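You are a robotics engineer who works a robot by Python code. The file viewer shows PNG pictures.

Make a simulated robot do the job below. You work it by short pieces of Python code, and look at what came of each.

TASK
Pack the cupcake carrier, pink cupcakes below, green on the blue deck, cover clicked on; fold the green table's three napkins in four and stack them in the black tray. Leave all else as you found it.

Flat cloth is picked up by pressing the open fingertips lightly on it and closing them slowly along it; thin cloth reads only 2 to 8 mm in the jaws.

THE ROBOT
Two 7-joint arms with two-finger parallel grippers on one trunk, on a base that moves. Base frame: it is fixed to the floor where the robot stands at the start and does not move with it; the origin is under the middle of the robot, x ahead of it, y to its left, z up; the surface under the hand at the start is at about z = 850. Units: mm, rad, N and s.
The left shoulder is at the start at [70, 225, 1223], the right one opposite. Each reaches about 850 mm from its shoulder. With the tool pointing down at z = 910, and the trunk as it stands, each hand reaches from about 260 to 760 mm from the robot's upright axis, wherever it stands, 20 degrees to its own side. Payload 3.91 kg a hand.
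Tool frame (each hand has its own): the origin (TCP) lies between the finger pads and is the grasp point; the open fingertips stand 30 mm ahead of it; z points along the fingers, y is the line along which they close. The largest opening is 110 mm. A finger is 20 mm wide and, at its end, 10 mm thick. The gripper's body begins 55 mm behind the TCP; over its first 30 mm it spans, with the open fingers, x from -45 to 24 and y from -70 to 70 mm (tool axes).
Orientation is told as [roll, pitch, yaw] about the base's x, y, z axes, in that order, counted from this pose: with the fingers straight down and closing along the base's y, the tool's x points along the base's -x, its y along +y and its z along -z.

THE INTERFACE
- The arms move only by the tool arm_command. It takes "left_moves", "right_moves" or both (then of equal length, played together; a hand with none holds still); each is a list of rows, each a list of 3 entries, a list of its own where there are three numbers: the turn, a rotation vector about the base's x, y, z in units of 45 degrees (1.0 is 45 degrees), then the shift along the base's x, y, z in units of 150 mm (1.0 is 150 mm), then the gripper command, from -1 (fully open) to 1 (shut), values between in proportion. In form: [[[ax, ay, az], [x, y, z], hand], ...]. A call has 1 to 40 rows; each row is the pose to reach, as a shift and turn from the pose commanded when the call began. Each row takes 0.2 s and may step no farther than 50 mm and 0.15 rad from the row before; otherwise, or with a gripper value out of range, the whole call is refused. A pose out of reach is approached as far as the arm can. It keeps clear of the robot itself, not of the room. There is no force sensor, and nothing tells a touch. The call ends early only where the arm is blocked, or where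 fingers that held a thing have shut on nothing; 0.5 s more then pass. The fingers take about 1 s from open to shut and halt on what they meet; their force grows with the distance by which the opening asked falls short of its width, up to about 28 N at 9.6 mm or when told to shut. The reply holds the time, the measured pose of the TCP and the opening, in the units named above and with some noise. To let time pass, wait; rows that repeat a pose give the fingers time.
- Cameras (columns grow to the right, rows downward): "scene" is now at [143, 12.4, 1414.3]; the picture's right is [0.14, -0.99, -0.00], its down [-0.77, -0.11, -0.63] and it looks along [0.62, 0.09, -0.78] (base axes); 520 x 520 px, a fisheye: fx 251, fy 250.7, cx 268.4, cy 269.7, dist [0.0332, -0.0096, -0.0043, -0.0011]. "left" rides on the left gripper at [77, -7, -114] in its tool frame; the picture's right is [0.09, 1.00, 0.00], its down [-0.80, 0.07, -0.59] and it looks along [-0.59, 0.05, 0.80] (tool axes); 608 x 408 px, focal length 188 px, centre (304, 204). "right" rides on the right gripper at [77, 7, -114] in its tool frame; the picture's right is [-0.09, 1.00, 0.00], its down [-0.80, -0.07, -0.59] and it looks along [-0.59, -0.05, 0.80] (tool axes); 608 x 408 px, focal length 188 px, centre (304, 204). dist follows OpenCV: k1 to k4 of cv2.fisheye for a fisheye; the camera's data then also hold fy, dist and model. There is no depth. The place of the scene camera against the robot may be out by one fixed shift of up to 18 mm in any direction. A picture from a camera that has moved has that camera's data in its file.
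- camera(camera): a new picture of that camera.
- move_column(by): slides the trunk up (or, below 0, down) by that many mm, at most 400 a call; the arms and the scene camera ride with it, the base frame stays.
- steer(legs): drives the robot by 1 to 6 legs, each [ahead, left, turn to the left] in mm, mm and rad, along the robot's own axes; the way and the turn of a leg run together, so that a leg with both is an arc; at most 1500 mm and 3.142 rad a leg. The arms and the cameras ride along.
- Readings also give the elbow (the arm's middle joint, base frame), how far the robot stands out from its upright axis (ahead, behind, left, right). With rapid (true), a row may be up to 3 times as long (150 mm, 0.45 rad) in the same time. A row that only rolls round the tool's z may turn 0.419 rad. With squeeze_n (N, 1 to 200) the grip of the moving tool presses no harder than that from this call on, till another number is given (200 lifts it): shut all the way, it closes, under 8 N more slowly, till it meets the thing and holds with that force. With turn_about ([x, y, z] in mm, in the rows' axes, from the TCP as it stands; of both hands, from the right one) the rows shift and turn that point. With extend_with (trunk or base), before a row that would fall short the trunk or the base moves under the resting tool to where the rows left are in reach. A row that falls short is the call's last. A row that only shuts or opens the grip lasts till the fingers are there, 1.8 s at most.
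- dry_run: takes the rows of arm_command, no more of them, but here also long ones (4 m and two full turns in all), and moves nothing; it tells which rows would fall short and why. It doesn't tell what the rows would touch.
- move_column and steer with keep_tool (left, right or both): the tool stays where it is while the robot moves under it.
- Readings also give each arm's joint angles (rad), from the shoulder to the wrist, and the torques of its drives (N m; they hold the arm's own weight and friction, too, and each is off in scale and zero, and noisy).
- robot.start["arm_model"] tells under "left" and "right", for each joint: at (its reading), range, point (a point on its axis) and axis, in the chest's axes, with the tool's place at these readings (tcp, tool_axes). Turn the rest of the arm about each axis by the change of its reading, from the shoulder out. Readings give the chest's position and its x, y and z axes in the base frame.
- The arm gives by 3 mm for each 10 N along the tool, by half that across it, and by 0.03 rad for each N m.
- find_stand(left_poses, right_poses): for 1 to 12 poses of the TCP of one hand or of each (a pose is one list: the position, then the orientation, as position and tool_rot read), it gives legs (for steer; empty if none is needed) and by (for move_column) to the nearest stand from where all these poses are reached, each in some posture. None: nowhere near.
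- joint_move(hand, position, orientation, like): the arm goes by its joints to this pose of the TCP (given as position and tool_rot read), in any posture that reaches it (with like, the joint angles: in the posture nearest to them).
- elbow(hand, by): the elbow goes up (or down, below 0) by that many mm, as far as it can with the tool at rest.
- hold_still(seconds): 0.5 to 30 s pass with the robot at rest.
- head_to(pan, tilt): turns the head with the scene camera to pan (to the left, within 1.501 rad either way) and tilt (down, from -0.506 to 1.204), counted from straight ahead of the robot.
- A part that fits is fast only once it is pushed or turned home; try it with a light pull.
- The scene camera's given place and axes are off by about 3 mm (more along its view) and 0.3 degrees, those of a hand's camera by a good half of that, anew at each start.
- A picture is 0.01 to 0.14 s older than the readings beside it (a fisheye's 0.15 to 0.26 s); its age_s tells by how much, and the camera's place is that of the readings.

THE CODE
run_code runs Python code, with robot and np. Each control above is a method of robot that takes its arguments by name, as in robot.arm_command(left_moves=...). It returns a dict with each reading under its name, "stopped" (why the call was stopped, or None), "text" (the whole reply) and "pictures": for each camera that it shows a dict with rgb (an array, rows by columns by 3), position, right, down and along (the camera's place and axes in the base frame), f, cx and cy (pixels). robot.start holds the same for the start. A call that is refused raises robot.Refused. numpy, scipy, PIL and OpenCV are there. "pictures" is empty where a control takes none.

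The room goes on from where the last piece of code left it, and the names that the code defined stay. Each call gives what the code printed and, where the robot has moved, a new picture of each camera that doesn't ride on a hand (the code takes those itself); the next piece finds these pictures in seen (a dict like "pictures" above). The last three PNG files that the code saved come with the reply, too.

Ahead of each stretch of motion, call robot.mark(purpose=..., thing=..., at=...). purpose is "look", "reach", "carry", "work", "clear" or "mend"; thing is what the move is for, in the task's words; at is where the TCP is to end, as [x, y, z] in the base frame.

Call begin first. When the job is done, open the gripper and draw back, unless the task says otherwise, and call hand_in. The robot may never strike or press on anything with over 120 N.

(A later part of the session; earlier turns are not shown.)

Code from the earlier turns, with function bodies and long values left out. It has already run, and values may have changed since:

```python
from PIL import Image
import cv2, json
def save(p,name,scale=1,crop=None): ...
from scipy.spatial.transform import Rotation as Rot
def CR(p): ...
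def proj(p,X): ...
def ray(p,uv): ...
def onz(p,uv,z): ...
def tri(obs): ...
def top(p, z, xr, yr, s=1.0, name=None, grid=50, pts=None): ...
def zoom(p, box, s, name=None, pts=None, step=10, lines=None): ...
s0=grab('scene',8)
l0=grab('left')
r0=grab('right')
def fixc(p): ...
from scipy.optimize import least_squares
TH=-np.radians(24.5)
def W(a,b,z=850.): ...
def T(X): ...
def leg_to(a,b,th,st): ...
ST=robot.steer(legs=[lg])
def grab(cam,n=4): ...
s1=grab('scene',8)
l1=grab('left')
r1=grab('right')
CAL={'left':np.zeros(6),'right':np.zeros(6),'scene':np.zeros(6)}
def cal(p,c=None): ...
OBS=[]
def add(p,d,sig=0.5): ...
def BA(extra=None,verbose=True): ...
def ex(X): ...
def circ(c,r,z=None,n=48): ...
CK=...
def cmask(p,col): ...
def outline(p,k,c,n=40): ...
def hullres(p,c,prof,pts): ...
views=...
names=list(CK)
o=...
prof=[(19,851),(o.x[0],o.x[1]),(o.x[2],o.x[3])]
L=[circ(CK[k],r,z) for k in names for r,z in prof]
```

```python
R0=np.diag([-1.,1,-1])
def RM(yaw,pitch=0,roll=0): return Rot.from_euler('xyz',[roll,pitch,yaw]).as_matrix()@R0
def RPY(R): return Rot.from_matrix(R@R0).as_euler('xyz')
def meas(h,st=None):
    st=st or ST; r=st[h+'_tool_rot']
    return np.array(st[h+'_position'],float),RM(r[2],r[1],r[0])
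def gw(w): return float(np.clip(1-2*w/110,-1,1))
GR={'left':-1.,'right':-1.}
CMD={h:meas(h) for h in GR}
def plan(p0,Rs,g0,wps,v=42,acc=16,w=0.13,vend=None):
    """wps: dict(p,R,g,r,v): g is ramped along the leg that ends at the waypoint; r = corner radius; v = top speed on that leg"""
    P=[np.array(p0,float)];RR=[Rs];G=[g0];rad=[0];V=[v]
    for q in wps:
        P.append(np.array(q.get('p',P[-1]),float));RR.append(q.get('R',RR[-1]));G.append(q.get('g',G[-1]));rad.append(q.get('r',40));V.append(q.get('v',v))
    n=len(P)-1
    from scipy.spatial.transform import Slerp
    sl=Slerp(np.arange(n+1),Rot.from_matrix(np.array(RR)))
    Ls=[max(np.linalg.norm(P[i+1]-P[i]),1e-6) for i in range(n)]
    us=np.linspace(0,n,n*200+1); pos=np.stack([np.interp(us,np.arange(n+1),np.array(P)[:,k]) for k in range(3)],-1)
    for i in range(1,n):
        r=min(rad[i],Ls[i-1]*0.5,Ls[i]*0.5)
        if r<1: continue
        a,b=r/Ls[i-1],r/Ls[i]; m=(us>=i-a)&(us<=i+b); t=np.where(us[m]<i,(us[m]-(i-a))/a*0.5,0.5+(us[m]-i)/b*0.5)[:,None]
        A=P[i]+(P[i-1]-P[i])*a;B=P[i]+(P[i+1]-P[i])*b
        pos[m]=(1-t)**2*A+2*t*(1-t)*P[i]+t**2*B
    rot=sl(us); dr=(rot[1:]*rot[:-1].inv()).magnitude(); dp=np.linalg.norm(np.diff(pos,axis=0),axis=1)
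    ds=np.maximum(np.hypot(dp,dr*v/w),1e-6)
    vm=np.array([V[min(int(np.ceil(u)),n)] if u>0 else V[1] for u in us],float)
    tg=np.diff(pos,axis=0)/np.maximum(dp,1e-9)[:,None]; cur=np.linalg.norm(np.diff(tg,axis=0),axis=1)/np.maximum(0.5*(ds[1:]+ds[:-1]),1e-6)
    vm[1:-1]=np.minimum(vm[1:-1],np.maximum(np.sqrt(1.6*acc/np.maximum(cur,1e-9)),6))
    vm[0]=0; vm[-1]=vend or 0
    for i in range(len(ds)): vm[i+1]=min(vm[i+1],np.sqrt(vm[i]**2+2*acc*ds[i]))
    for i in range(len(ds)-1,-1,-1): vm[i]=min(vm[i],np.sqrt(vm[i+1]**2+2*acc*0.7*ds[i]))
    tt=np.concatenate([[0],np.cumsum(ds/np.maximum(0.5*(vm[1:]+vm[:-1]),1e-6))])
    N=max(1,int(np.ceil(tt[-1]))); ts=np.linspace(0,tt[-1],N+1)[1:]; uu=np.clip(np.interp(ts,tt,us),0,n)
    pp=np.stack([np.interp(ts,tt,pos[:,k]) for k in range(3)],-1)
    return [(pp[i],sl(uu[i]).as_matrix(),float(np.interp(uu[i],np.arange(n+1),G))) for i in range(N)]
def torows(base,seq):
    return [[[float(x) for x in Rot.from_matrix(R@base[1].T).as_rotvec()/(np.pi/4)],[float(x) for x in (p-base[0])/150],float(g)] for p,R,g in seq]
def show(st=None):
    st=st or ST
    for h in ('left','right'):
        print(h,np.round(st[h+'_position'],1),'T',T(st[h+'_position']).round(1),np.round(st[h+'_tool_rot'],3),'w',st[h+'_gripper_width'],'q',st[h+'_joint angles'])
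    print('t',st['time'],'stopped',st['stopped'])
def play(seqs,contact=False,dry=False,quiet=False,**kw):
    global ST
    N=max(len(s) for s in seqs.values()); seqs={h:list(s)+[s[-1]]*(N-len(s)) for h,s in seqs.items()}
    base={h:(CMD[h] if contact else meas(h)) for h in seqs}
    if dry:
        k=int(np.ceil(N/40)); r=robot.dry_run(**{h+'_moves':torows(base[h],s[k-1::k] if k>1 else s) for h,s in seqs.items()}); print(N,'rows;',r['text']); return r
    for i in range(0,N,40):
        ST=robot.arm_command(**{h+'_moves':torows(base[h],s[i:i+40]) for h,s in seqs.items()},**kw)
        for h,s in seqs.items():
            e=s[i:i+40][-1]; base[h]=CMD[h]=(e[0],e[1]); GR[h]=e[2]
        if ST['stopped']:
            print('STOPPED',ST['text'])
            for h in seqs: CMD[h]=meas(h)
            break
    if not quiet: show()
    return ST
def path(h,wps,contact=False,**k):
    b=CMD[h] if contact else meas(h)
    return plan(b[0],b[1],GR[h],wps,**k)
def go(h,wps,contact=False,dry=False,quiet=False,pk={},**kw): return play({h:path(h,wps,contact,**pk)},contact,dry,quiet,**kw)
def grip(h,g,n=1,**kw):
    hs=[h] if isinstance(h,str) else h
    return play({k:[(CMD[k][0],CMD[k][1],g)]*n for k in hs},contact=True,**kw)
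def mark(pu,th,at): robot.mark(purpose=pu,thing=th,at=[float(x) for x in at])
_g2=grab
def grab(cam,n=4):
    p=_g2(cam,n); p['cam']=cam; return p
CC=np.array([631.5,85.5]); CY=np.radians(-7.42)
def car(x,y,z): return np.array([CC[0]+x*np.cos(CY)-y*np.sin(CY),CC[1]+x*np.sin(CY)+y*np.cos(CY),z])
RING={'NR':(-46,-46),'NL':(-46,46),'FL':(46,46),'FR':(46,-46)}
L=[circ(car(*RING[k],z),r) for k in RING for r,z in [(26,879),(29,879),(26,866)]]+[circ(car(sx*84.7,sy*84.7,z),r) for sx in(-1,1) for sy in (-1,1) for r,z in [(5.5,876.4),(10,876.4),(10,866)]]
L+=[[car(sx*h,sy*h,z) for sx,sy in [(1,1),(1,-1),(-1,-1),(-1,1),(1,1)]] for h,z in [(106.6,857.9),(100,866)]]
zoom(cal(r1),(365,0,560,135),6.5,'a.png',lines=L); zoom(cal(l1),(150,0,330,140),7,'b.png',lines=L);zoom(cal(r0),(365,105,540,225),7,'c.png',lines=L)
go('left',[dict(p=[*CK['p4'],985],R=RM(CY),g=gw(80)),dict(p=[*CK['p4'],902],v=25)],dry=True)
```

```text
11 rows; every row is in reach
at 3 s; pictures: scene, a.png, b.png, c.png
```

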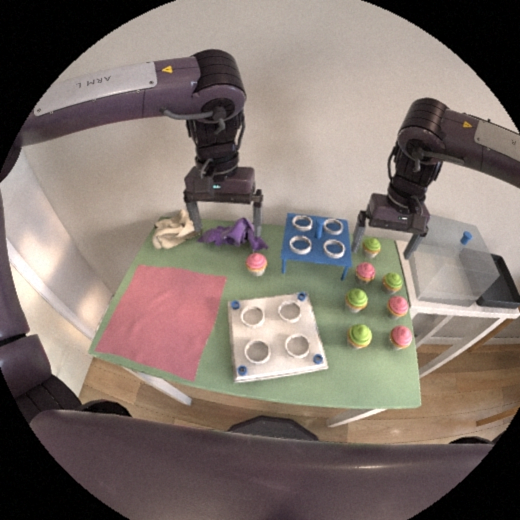

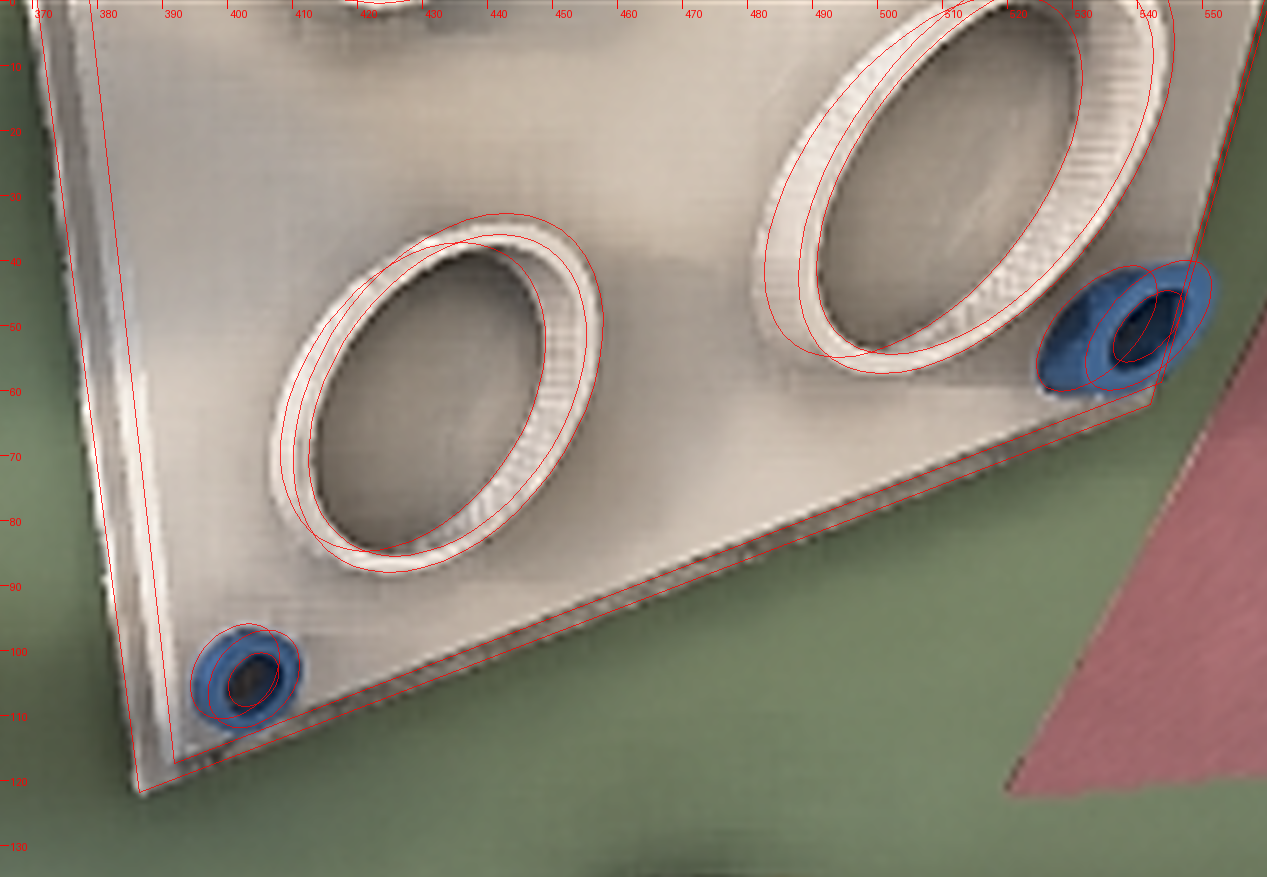

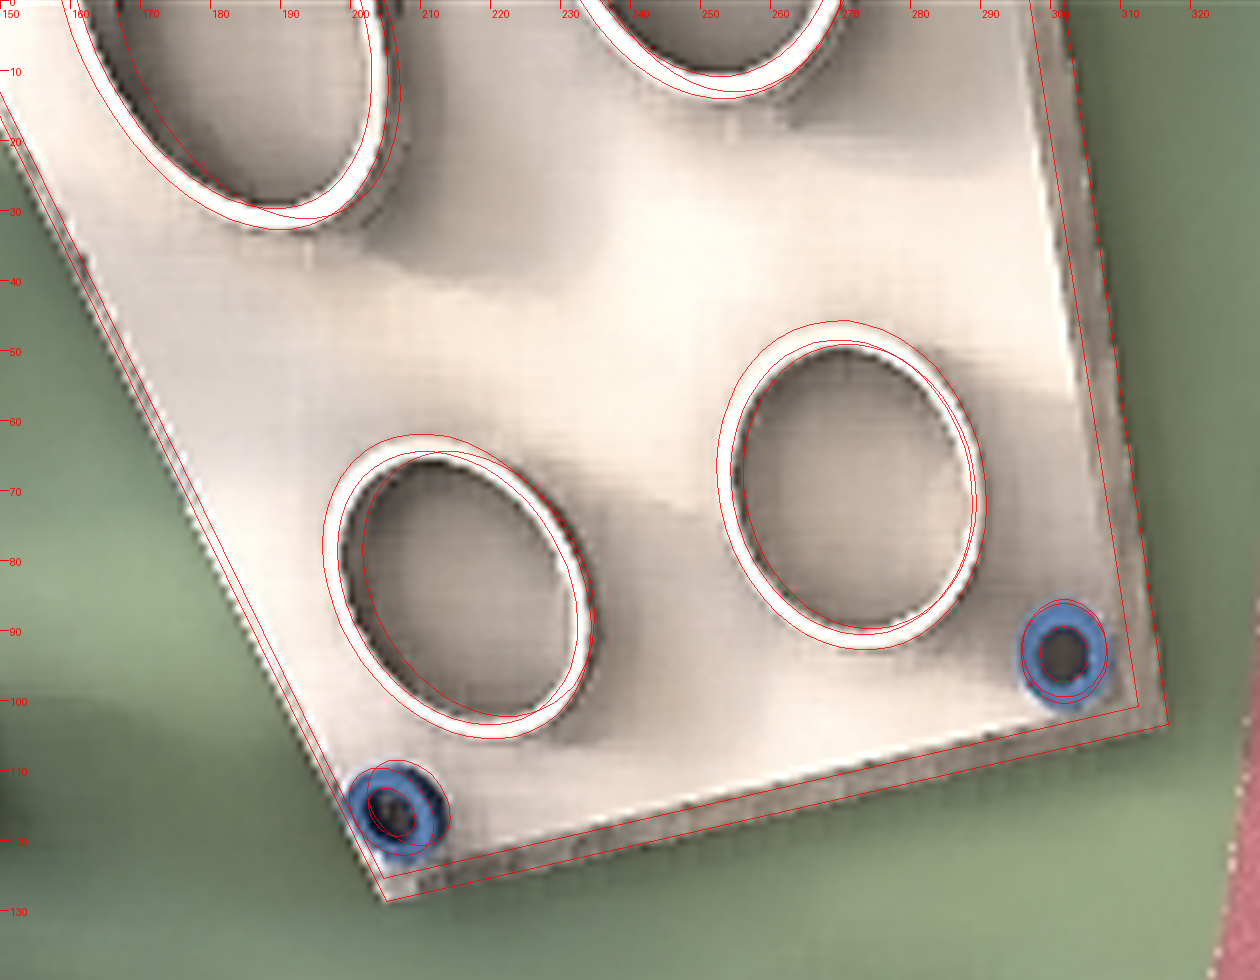

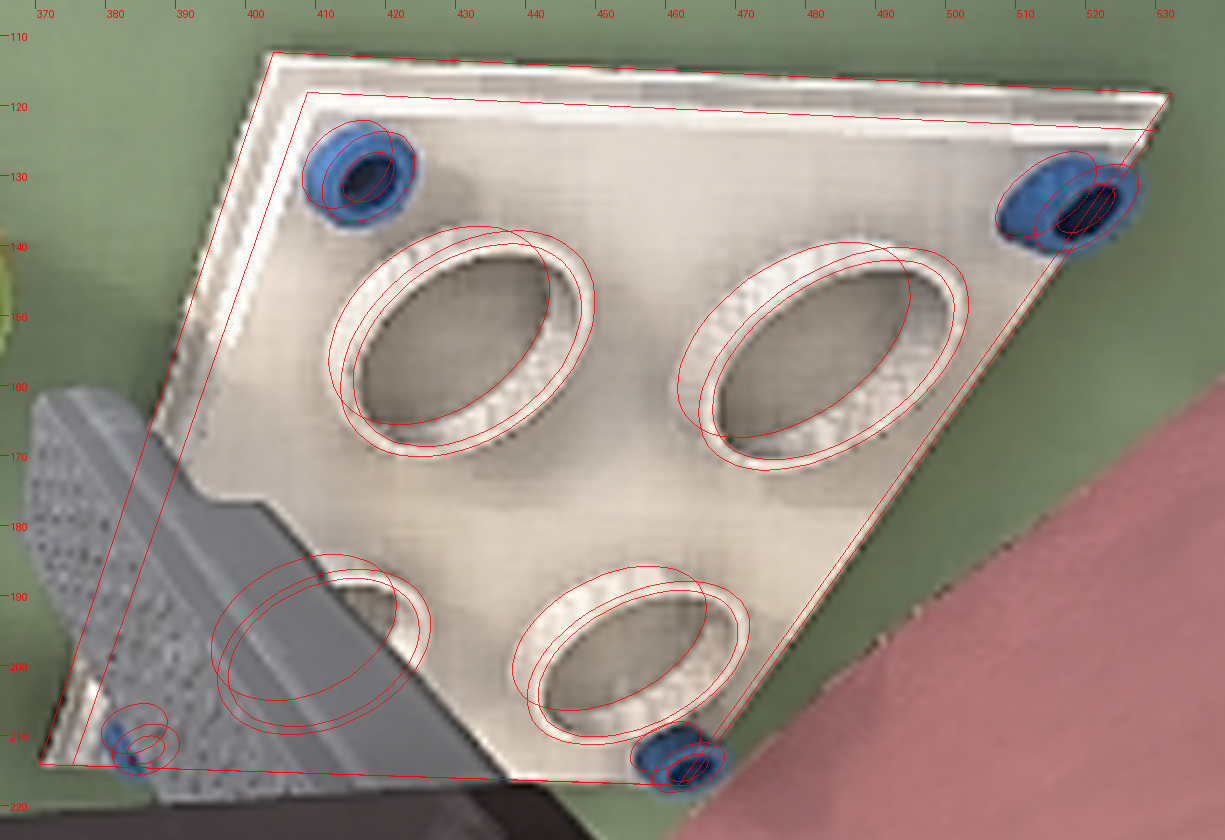

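```python
RING={'NR':(-45.7,-45.7),'NL':(-45.7,45.7),'FL':(45.7,45.7),'FR':(45.7,-45.7)}
mark('reach','pink cupcake',[*CK['p4'],902])
go('left',[dict(p=[*CK['p4'],995],R=RM(CY),g=gw(80),r=35),dict(p=[*CK['p4'],902],v=25)])
l2=grab('left')
def cakelines(c,z0=850): return [circ(c,r,z0+z) for r,z in [(20.5,0),(30,35.5),(27.5,45)]]
zoom(cal(l2),(150,40,460,260),4,'a.png',lines=cakelines(CK['p4']),step=20)
```

```text
left [834.6  76.8 903.1] T [346.5 444.5 903.1] [ 0.002 -0.003 -0.129] w 79.9 q [1.73, 0.276, -2.061, 1.21, -1.197, 0.291, 2.815]
right [ 656.  -154.3 1075.2] T [ 279.8  160.1 1075.2] [ 0.     0.002 -0.422] w 109.9 q [2.276, 0.511, -2.187, 1.677, -1.278, 0.569, 2.634]
t 5.9 stopped None
at 6 s; pictures: scene, a.png
```

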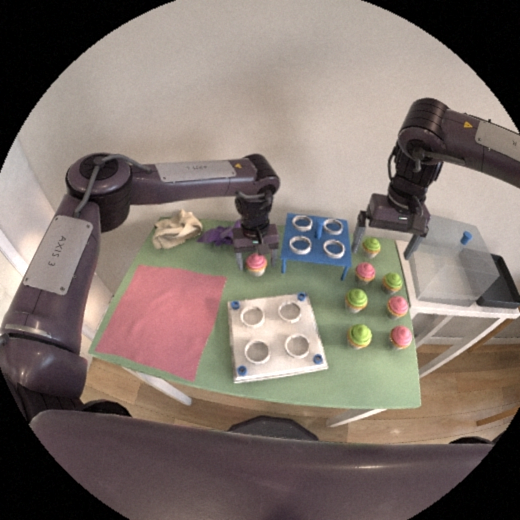

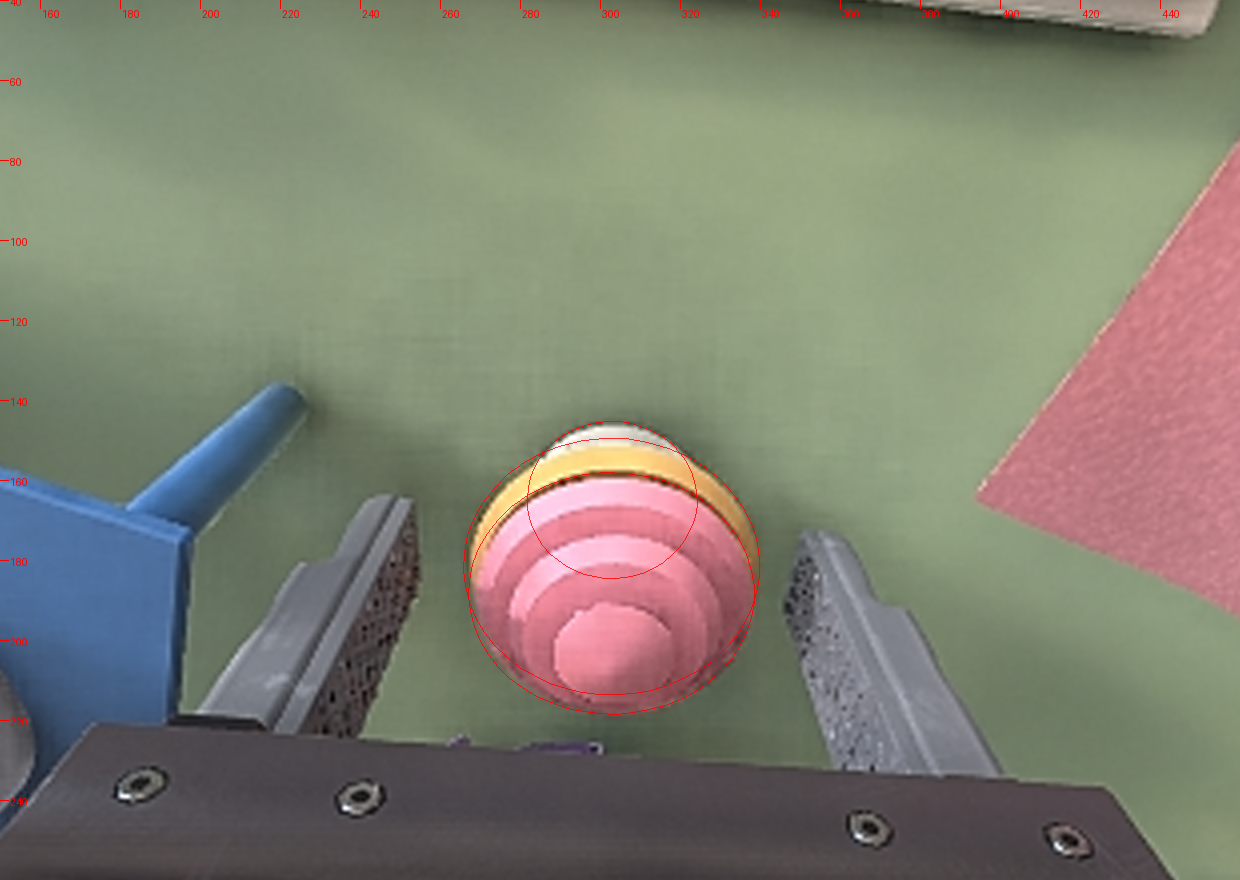

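```python
grip('left',1,squeeze_n=3)
l3=grab('left')
zoom(cal(l3),(220,120,400,240),6,'a.png',lines=cakelines(CK['p4']),step=20)
print(ST['left_gripper_width'])
```

```text
left [834.4  76.7 903. ] T [346.3 444.3 903. ] [ 0.004  0.002 -0.131] w 56.8 q [1.728, 0.271, -2.061, 1.201, -1.204, 0.298, 2.81]
right [ 656.  -154.3 1075.1] T [ 279.8  160.1 1075.1] [ 0.     0.002 -0.422] w 109.9 q [2.276, 0.511, -2.187, 1.679, -1.278, 0.569, 2.634]
t 8.1 stopped None
56.8
at 8 s; pictures: scene, a.png
```

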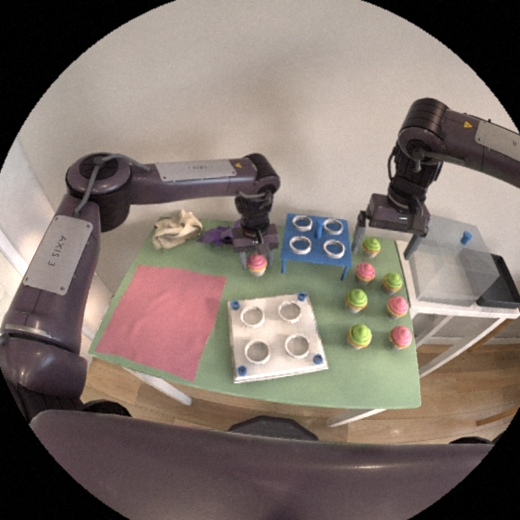

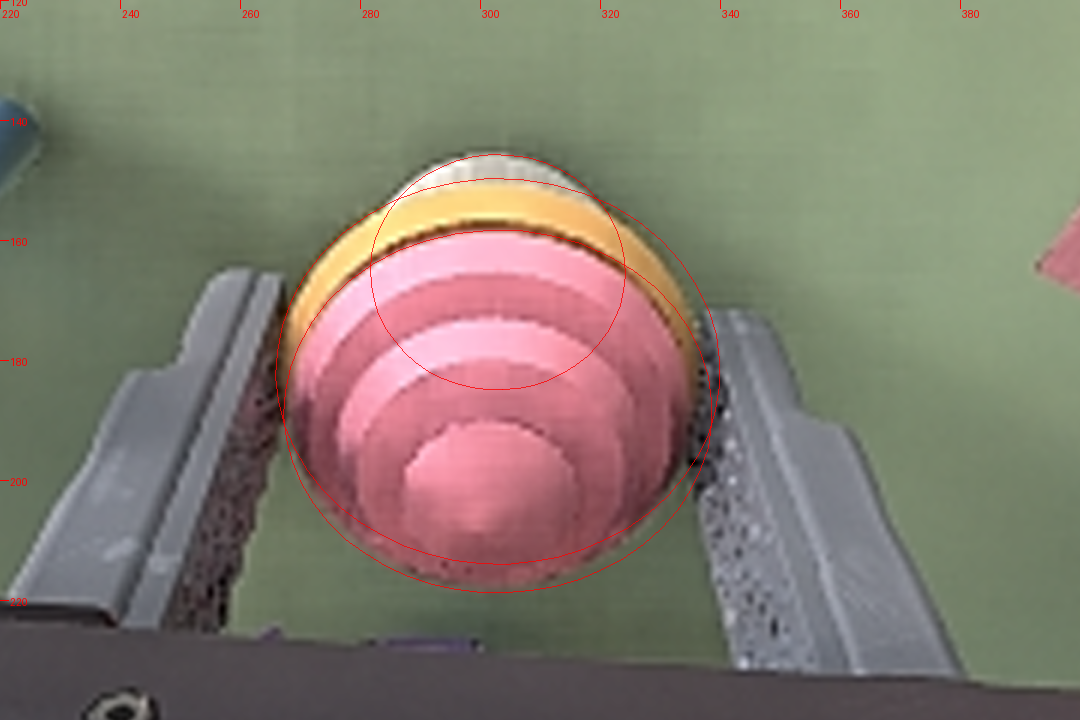

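```python
tg=car(*RING['FL'],918)
p,_=meas('left')
mark('carry','pink cupcake',tg)
go('left',[dict(p=[p[0],p[1],965],r=30),dict(p=[tg[0],tg[1],965],R=RM(CY),r=22),dict(p=[tg[0],tg[1],940],v=20)])
l4=grab('left'); p,_=meas('left')
CL=[circ(car(*RING[k],z),r) for k in RING for r,z in [(25.3,879),(28.5,879),(25.3,865)]]
zoom(cal(l4),(150,20,420,240),4.5,'a.png',lines=cakelines(p,p[2]-53)+CL,step=20)
```

```text
STOPPED time: 9.8
left_position: [748.9, 103.8, 964.3]
left_tool_rot: [-0.002, 0.003, -0.129]
left_gripper_width: 41.9
left_joint angles: [1.74, 0.496, -1.768, 1.662, -1.436, 0.136, 3.025]
left_joint torques: [14.81, -0.5, 7.41, -0.79, 0.05, 0.13, 0.11]
left_elbow: [712.0, 390.0, 1265.0]
left hand out of reach, approached as far as the arm can: row 6 (row 6: joint 5, 7 at its end (1 is at the shoulder); short by 19.0 mm and 0.0 rad)
right_position: [656.4, -154.4, 1074.8]
right_tool_rot: [0.0, 0.002, -0.422]
right_gripper_width: 109.9
right_joint angles: [2.274, 0.51, -2.189, 1.676, -1.278, 0.571, 2.632]
right_joint torques: [17.17, -0.29, 7.07, -3.52, -0.1, -0.08, 0.22]
right_elbow: [371.0, -232.0, 1388.0]
left joints allow a turn about the tool's z of: [6.283, 0.0]
trunk travel left (down, up): [-718.0, 222.0]
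robot x, y, heading: [259.8, 208.0, -0.422]
stands out: [560.0, 260.0, 420.0, 440.0]
chest position: [264.3, 206.7, 1222.4]
chest axes: [[0.9125, -0.409, -0.005], [0.409, 0.9125, 0.0004], [0.0045, -0.0024, 1.0]]
head pan, tilt: [0.143, 0.885]
stopped in row 6 (left hand): the held thing left the tool; the commanded pose is now the measured one
left [748.9 103.8 964.3] T [257.3 433.5 964.3] [-0.002  0.003 -0.129] w 41.9 q [1.74, 0.496, -1.768, 1.662, -1.436, 0.136, 3.025]
right [ 656.4 -154.4 1074.8] T [ 280.2  160.2 1074.8] [ 0.     0.002 -0.422] w 109.9 q [2.274, 0.51, -2.189, 1.676, -1.278, 0.571, 2.632]
t 9.8 stopped stopped in row 6 (left hand): the held thing left the tool; the commanded pose is now the measured one
at 10 s; pictures: scene, a.png
```

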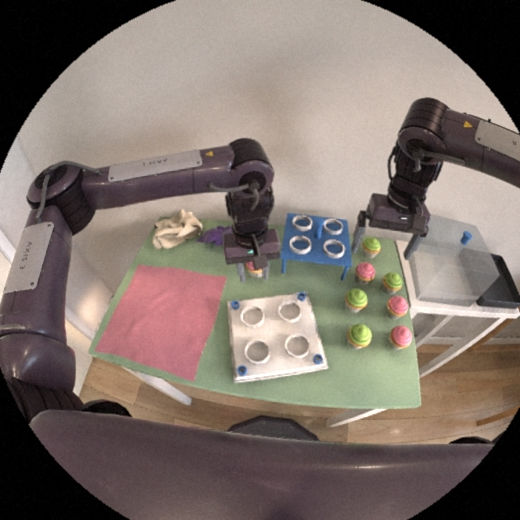

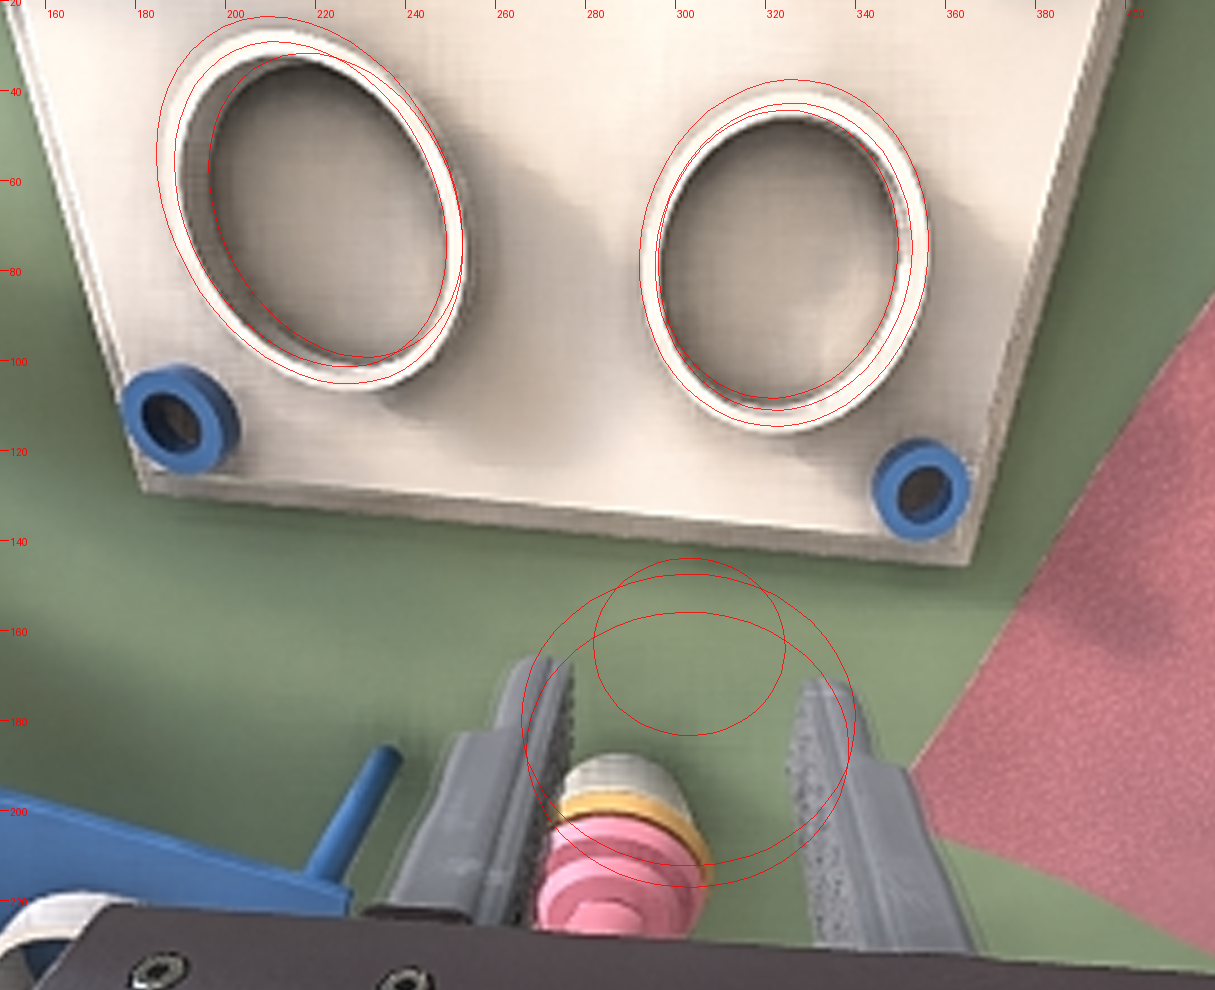

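```python
print(robot.camera(camera='left')['text'])
l5=grab('left'); r5=grab('right'); s5=grab('scene',6)
Lc=[circ(CK['p4'],r,850+z) for r,z in [(20.5,0),(29,35.5),(27,45)]]
zoom(cal(l5),(240,160,360,240),9,'a.png',lines=Lc)
zoom(cal(r5),(430,115,520,190),12,'b.png',lines=Lc)
zoom(cal(r1),(430,115,520,190),12,'c.png',lines=Lc)
```

```text
taken
at 12 s; pictures: a.png, b.png, c.png
```

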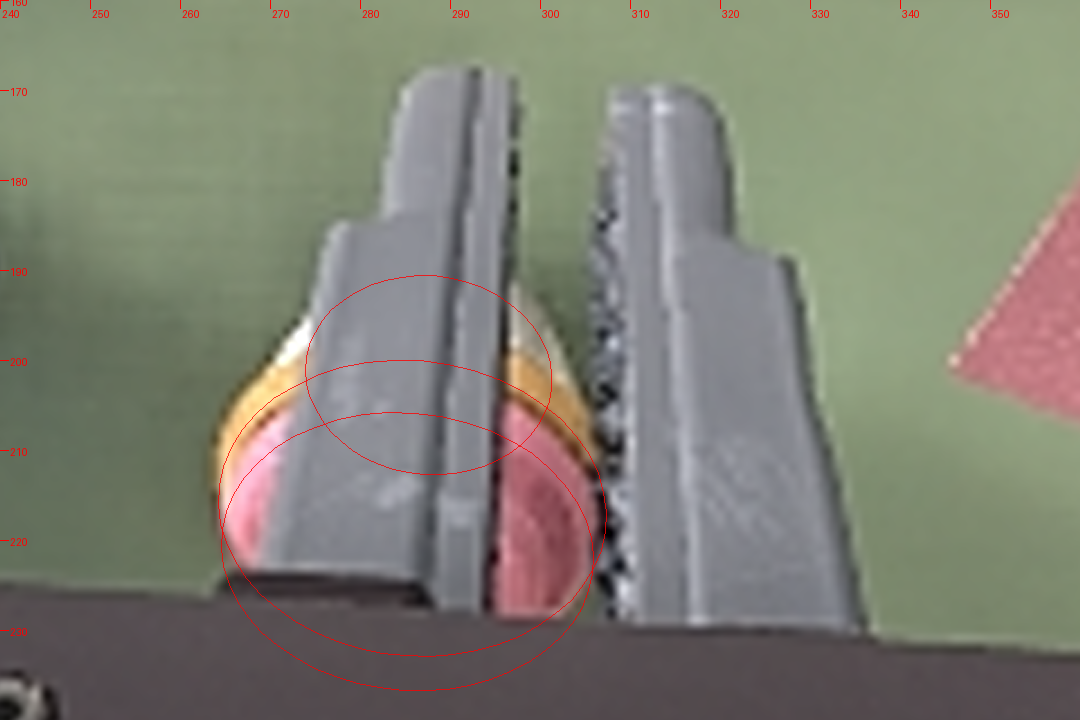

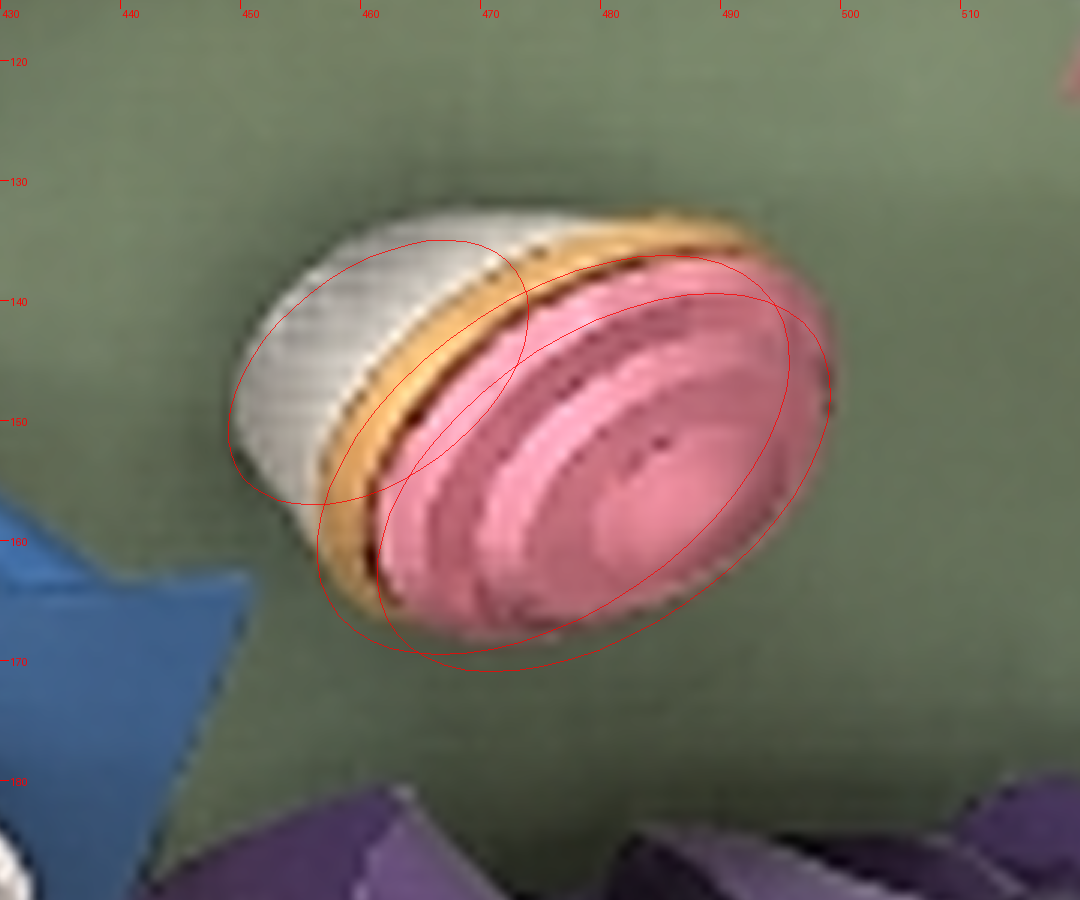

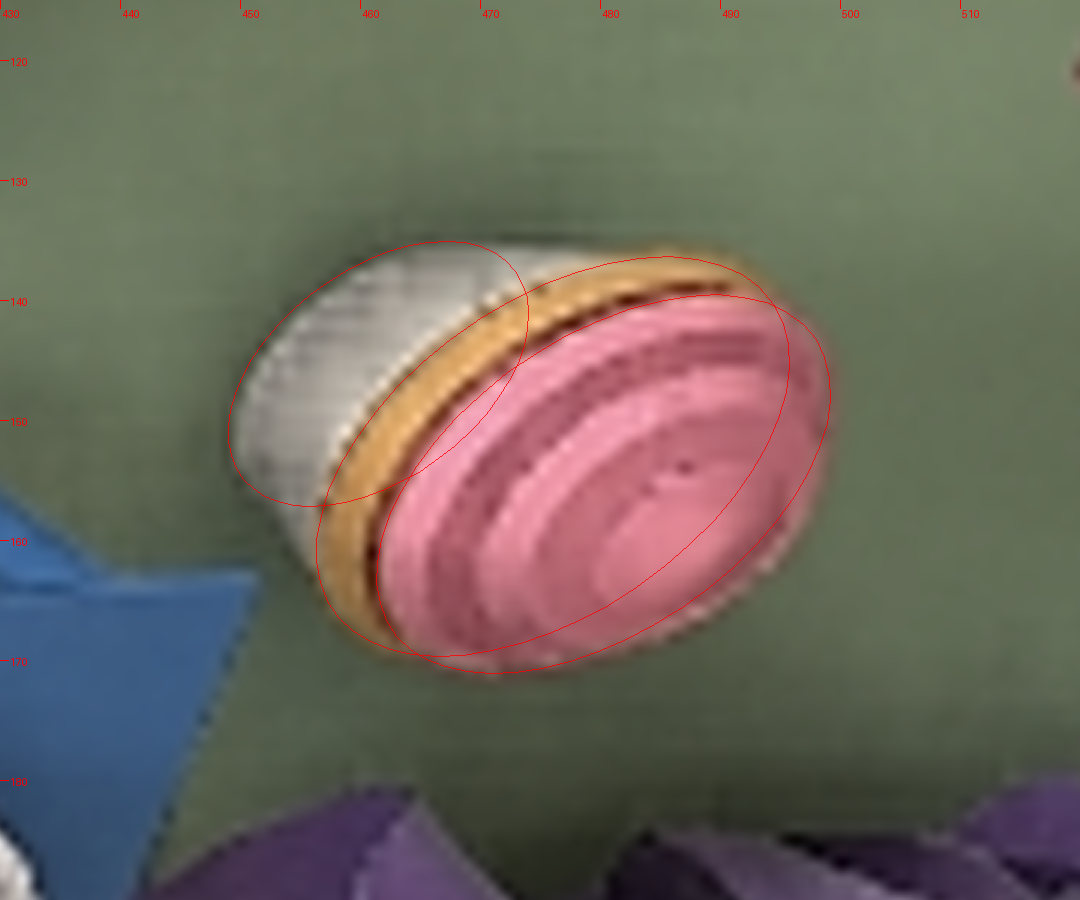

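```python
PROF=[(30.4,35.5),(27.8,44.7),(15.9,57.8)]
def fitcake(k,c,pics,z0=850):
    c=np.array(c[:2],float)
    for it in range(2):
        OL=[]
        for p in pics:
            q=cal(p); q=dict(q); q['position']=q['position']-[0,0,z0-850]; OL.append((q,outline(q,k,c)))
        f=lambda x: np.concatenate([hullres(p,x,[(r,850+z) for r,z in PROF],pts) for p,pts in OL])
        o=least_squares(f,c,loss='cauchy',f_scale=0.7,diff_step=1e-3); c=o.x
    return c,float(np.median(abs(o.fun)))
print(fitcake('p',CK['p4'],[r1]),fitcake('p',CK['p4'],[l2]))
c,e=fitcake('p',CK['p4'],[r5]); print(c,e)
c0,_=fitcake('p',CK['p4'],[r1]); c=CK['p4']+(c-c0); print(c)
CK['p4']=c
ST=robot.hold_still(seconds=0.5) if False else ST
GR['left']=gw(76)
YL=TH-0.05
mark('mend','pink cupcake',[*c,898])
wp=[dict(p=[c[0]-15,c[1]+5,975],R=RM(YL),r=20,v=14),dict(p=[*c,955],r=15,v=14),dict(p=[*c,898],v=20)]
tg=car(*RING['FL'],913)
go('left',wp+[dict(p=[*c,960]),dict(p=[tg[0],tg[1],960]),dict(p=tg)],dry=True)
```

```text
(array([835.98219283,  76.82409107]), 0.4123291662451972) (array([836.88871514,  77.00025913]), 0.5861500018941999)
[830.86494463  76.90705098] 0.477986412541949
[830.76258922  76.69141087]
24 rows; every row is in reach
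at 12 s; pictures: scene
```

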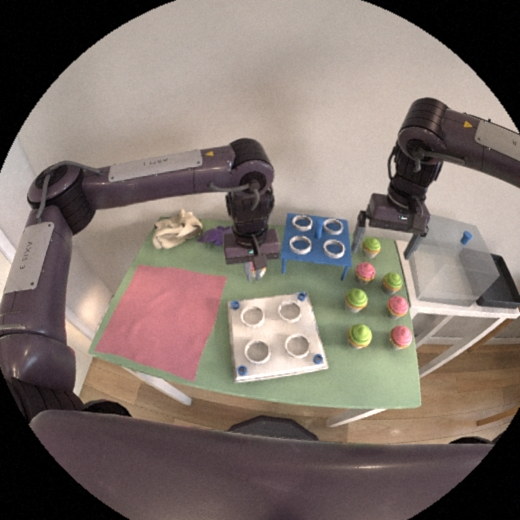

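```python
c=CK['p4']+[0.5,0]
go('left',[dict(p=[c[0]-15,c[1]+5,972],R=RM(YL),r=20,v=20),dict(p=[*c,955],v=16)],squeeze_n=200)
if ST['left_gripper_width']>72:
    go('left',[dict(p=[*c,898],v=22)])
    grip('left',1,squeeze_n=6)
l6=grab('left')
p,_=meas('left')
zoom(cal(l6),(220,120,400,240),6,'a.png',lines=cakelines(p),step=20)
```

```text
left [831.5  76.5 955.4] T [343.8 442.9 955.4] [-0.002  0.002 -0.476] w 75.9 q [1.848, 0.286, -2.068, 1.267, -1.244, 0.375, 2.492]
right [ 655.9 -154.2 1075.1] T [ 279.6  160.2 1075.1] [ 0.     0.002 -0.422] w 109.9 q [2.274, 0.511, -2.187, 1.679, -1.278, 0.569, 2.634]
t 14.7 stopped None
left [831.   77.2 897.3] T [343.  443.4 897.3] [-0.002  0.002 -0.478] w 75.9 q [1.749, 0.267, -2.114, 1.23, -1.15, 0.321, 2.501]
right [ 655.9 -154.1 1075.3] T [ 279.6  160.3 1075.3] [ 0.     0.002 -0.422] w 109.9 q [2.276, 0.511, -2.187, 1.679, -1.278, 0.571, 2.634]
t 16.0 stopped None
left [830.2  76.8 897.6] T [342.5 442.7 897.6] [ 0.002  0.    -0.478] w 55.8 q [1.749, 0.265, -2.112, 1.234, -1.154, 0.316, 2.505]
right [ 655.9 -154.2 1075.2] T [ 279.6  160.2 1075.2] [ 0.     0.002 -0.422] w 109.9 q [2.276, 0.511, -2.187, 1.679, -1.278, 0.571, 2.634]
t 18.1 stopped None
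at 18 s; pictures: scene, a.png
```

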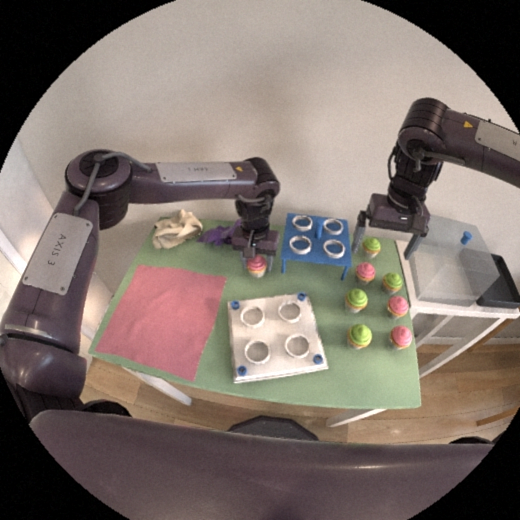

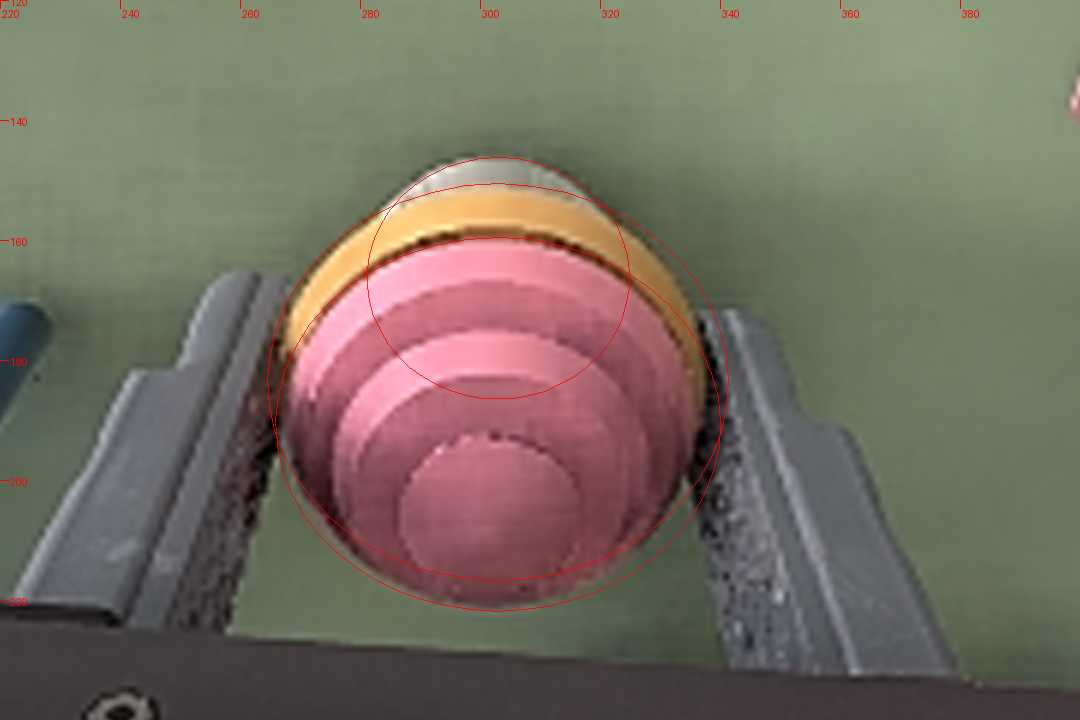

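```python
p,_=meas('left'); tg=car(*RING['FL'],913)
mark('carry','pink cupcake',tg)
go('left',[dict(p=p+[0,0,12],v=8)])
l7=grab('left')
a=zoom(cal(l6),(250,135,355,235),6);b=zoom(cal(l7),(250,135,355,235),6)
def side(*ims,name='a.png'):
    I=Image.new('RGB',(sum(i.width for i in ims),max(i.height for i in ims))); x=0
    for i in ims: I.paste(i,(x,0)); x+=i.width
    I.save(name)
side(a,b)
```

```text
left [830.9  77.  910.1] T [343.  443.1 910.1] [-0.005  0.002 -0.478] w 51.5 q [1.77, 0.278, -2.098, 1.244, -1.171, 0.33, 2.498]
right [ 656.  -154.4 1075.1] T [ 279.8  160.1 1075.1] [ 0.     0.002 -0.422] w 109.9 q [2.276, 0.511, -2.187, 1.677, -1.278, 0.571, 2.634]
t 19.2 stopped None
at 19 s; pictures: scene, a.png
```

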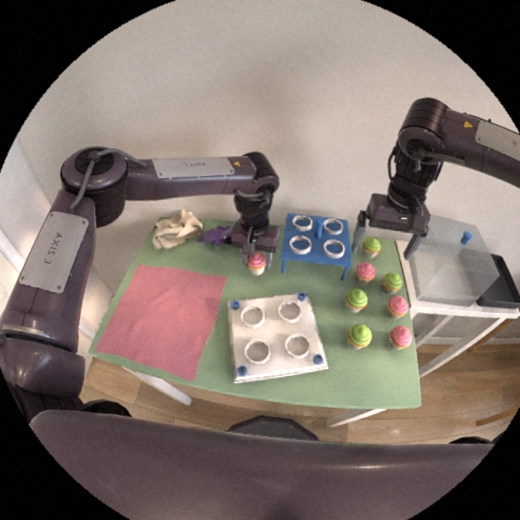

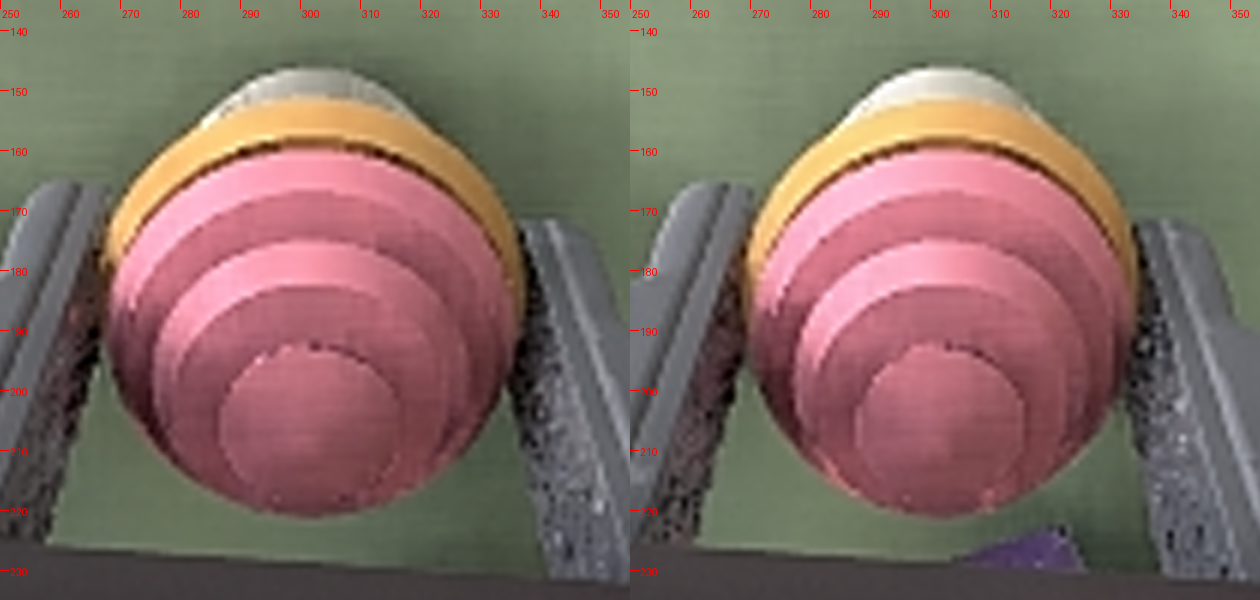

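```python
r=robot.camera(camera='left'); print({k:v for k,v in r.items() if k!='pictures'})
l8=grab('left')
side(zoom(cal(l7),(250,135,355,235),6),zoom(cal(l8),(250,135,355,235),6))
```

```text
{'stopped': None, 'text': 'taken', 'taken': ''}
at 19 s; pictures: a.png
```

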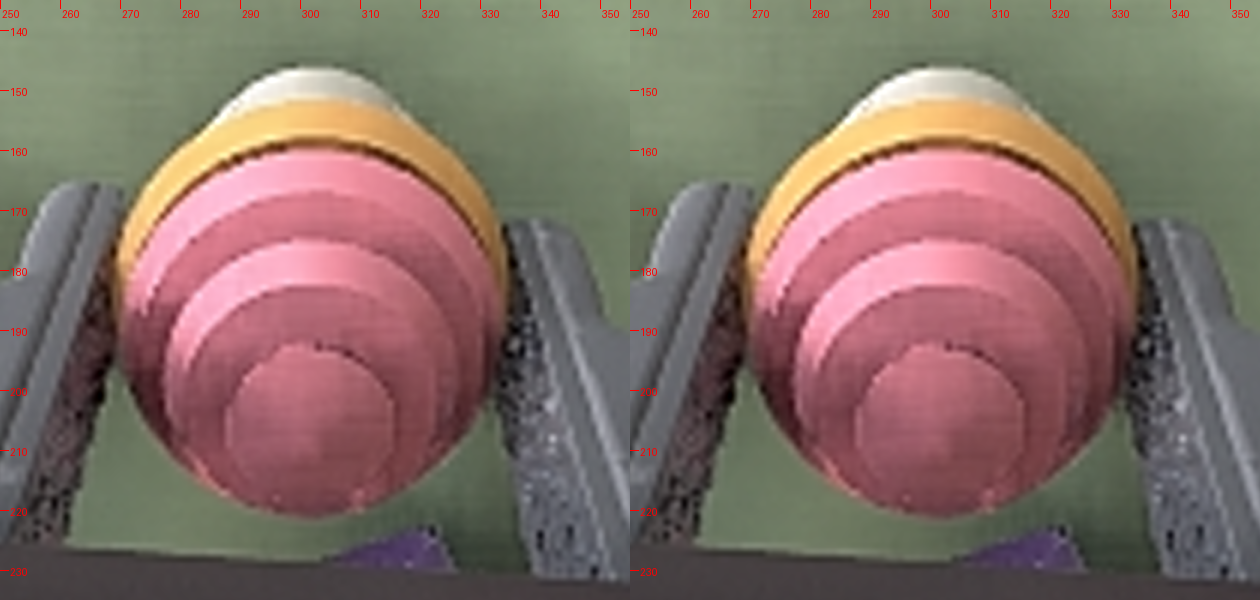

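```python
p,_=meas('left'); tg=car(*RING['FL'],913)+[0.8,0,0]
wp=[dict(p=[p[0],p[1],950],r=25),dict(p=[tg[0],tg[1],950],R=RM(YL),r=14),dict(p=[tg[0],tg[1],934],v=14)]
go('left',wp,pk=dict(v=32,acc=11),squeeze_n=5)
l9=grab('left'); p,_=meas('left')
zoom(cal(l9),(150,20,420,240),4.5,'a.png',lines=cakelines(p,p[2]-48)+CL,step=20)
```

```text
left [683.4 125.3 934. ] T [188.8 425.9 934. ] [ 0.003  0.    -0.477] w 50.5 q [1.859, 0.506, -1.984, 1.95, -1.232, 0.131, 2.929]
right [ 656.1 -154.1 1075. ] T [ 279.8  160.4 1075. ] [ 0.     0.002 -0.422] w 109.9 q [2.274, 0.51, -2.189, 1.676, -1.278, 0.571, 2.632]
t 21.8 stopped None
at 22 s; pictures: scene, a.png
```

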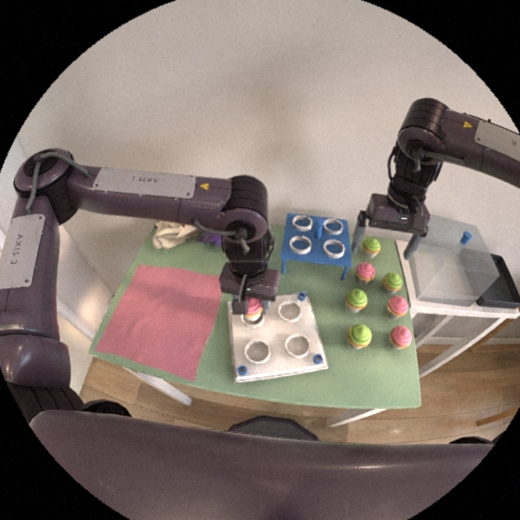

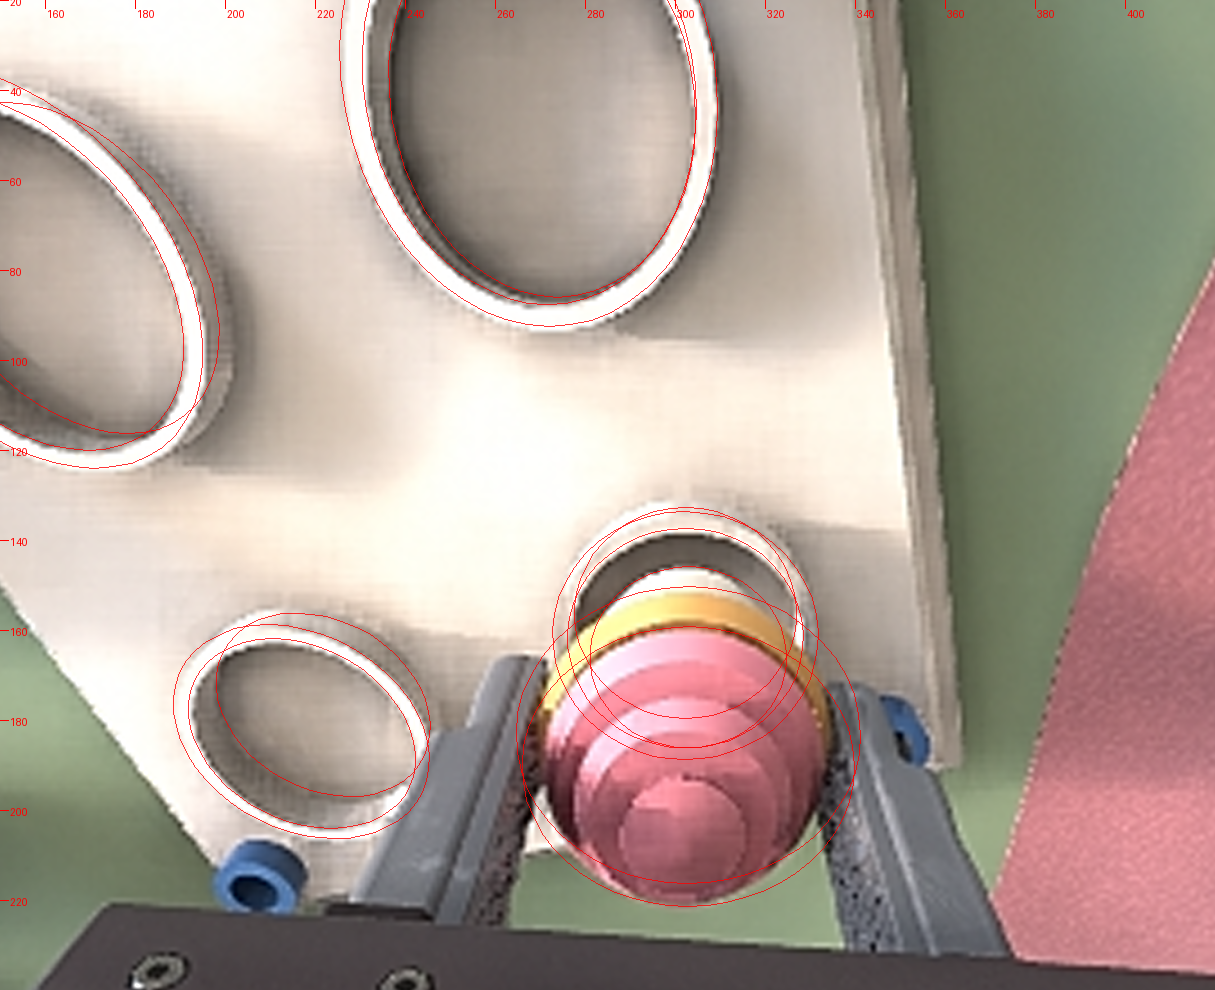

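```python
go('left',[dict(p=tg,v=10)],quiet=True)
print(ST['left_position'],ST['left_gripper_width'])
mark('clear','pink cupcake',tg)
grip('left',gw(74))
l10=grab('left'); p,_=meas('left')
side(zoom(cal(l10),(250,135,355,235),6,lines=cakelines(car(*RING['FL'],0),865)),zoom(cal(l2),(250,135,355,235),6,lines=cakelines(np.array([836.3,76.8]))))
```

```text
[683.5, 124.3, 912.9] 50.5
left [683.7 124.5 912.7] T [189.4 425.3 912.7] [ 0.003  0.002 -0.478] w 74.2 q [1.812, 0.494, -2.005, 1.923, -1.204, 0.089, 2.915]
right [ 656.  -154.1 1075.2] T [ 279.7  160.3 1075.2] [ 0.     0.002 -0.422] w 109.9 q [2.274, 0.51, -2.189, 1.676, -1.278, 0.571, 2.632]
t 23.6 stopped None
at 24 s; pictures: scene, a.png
```

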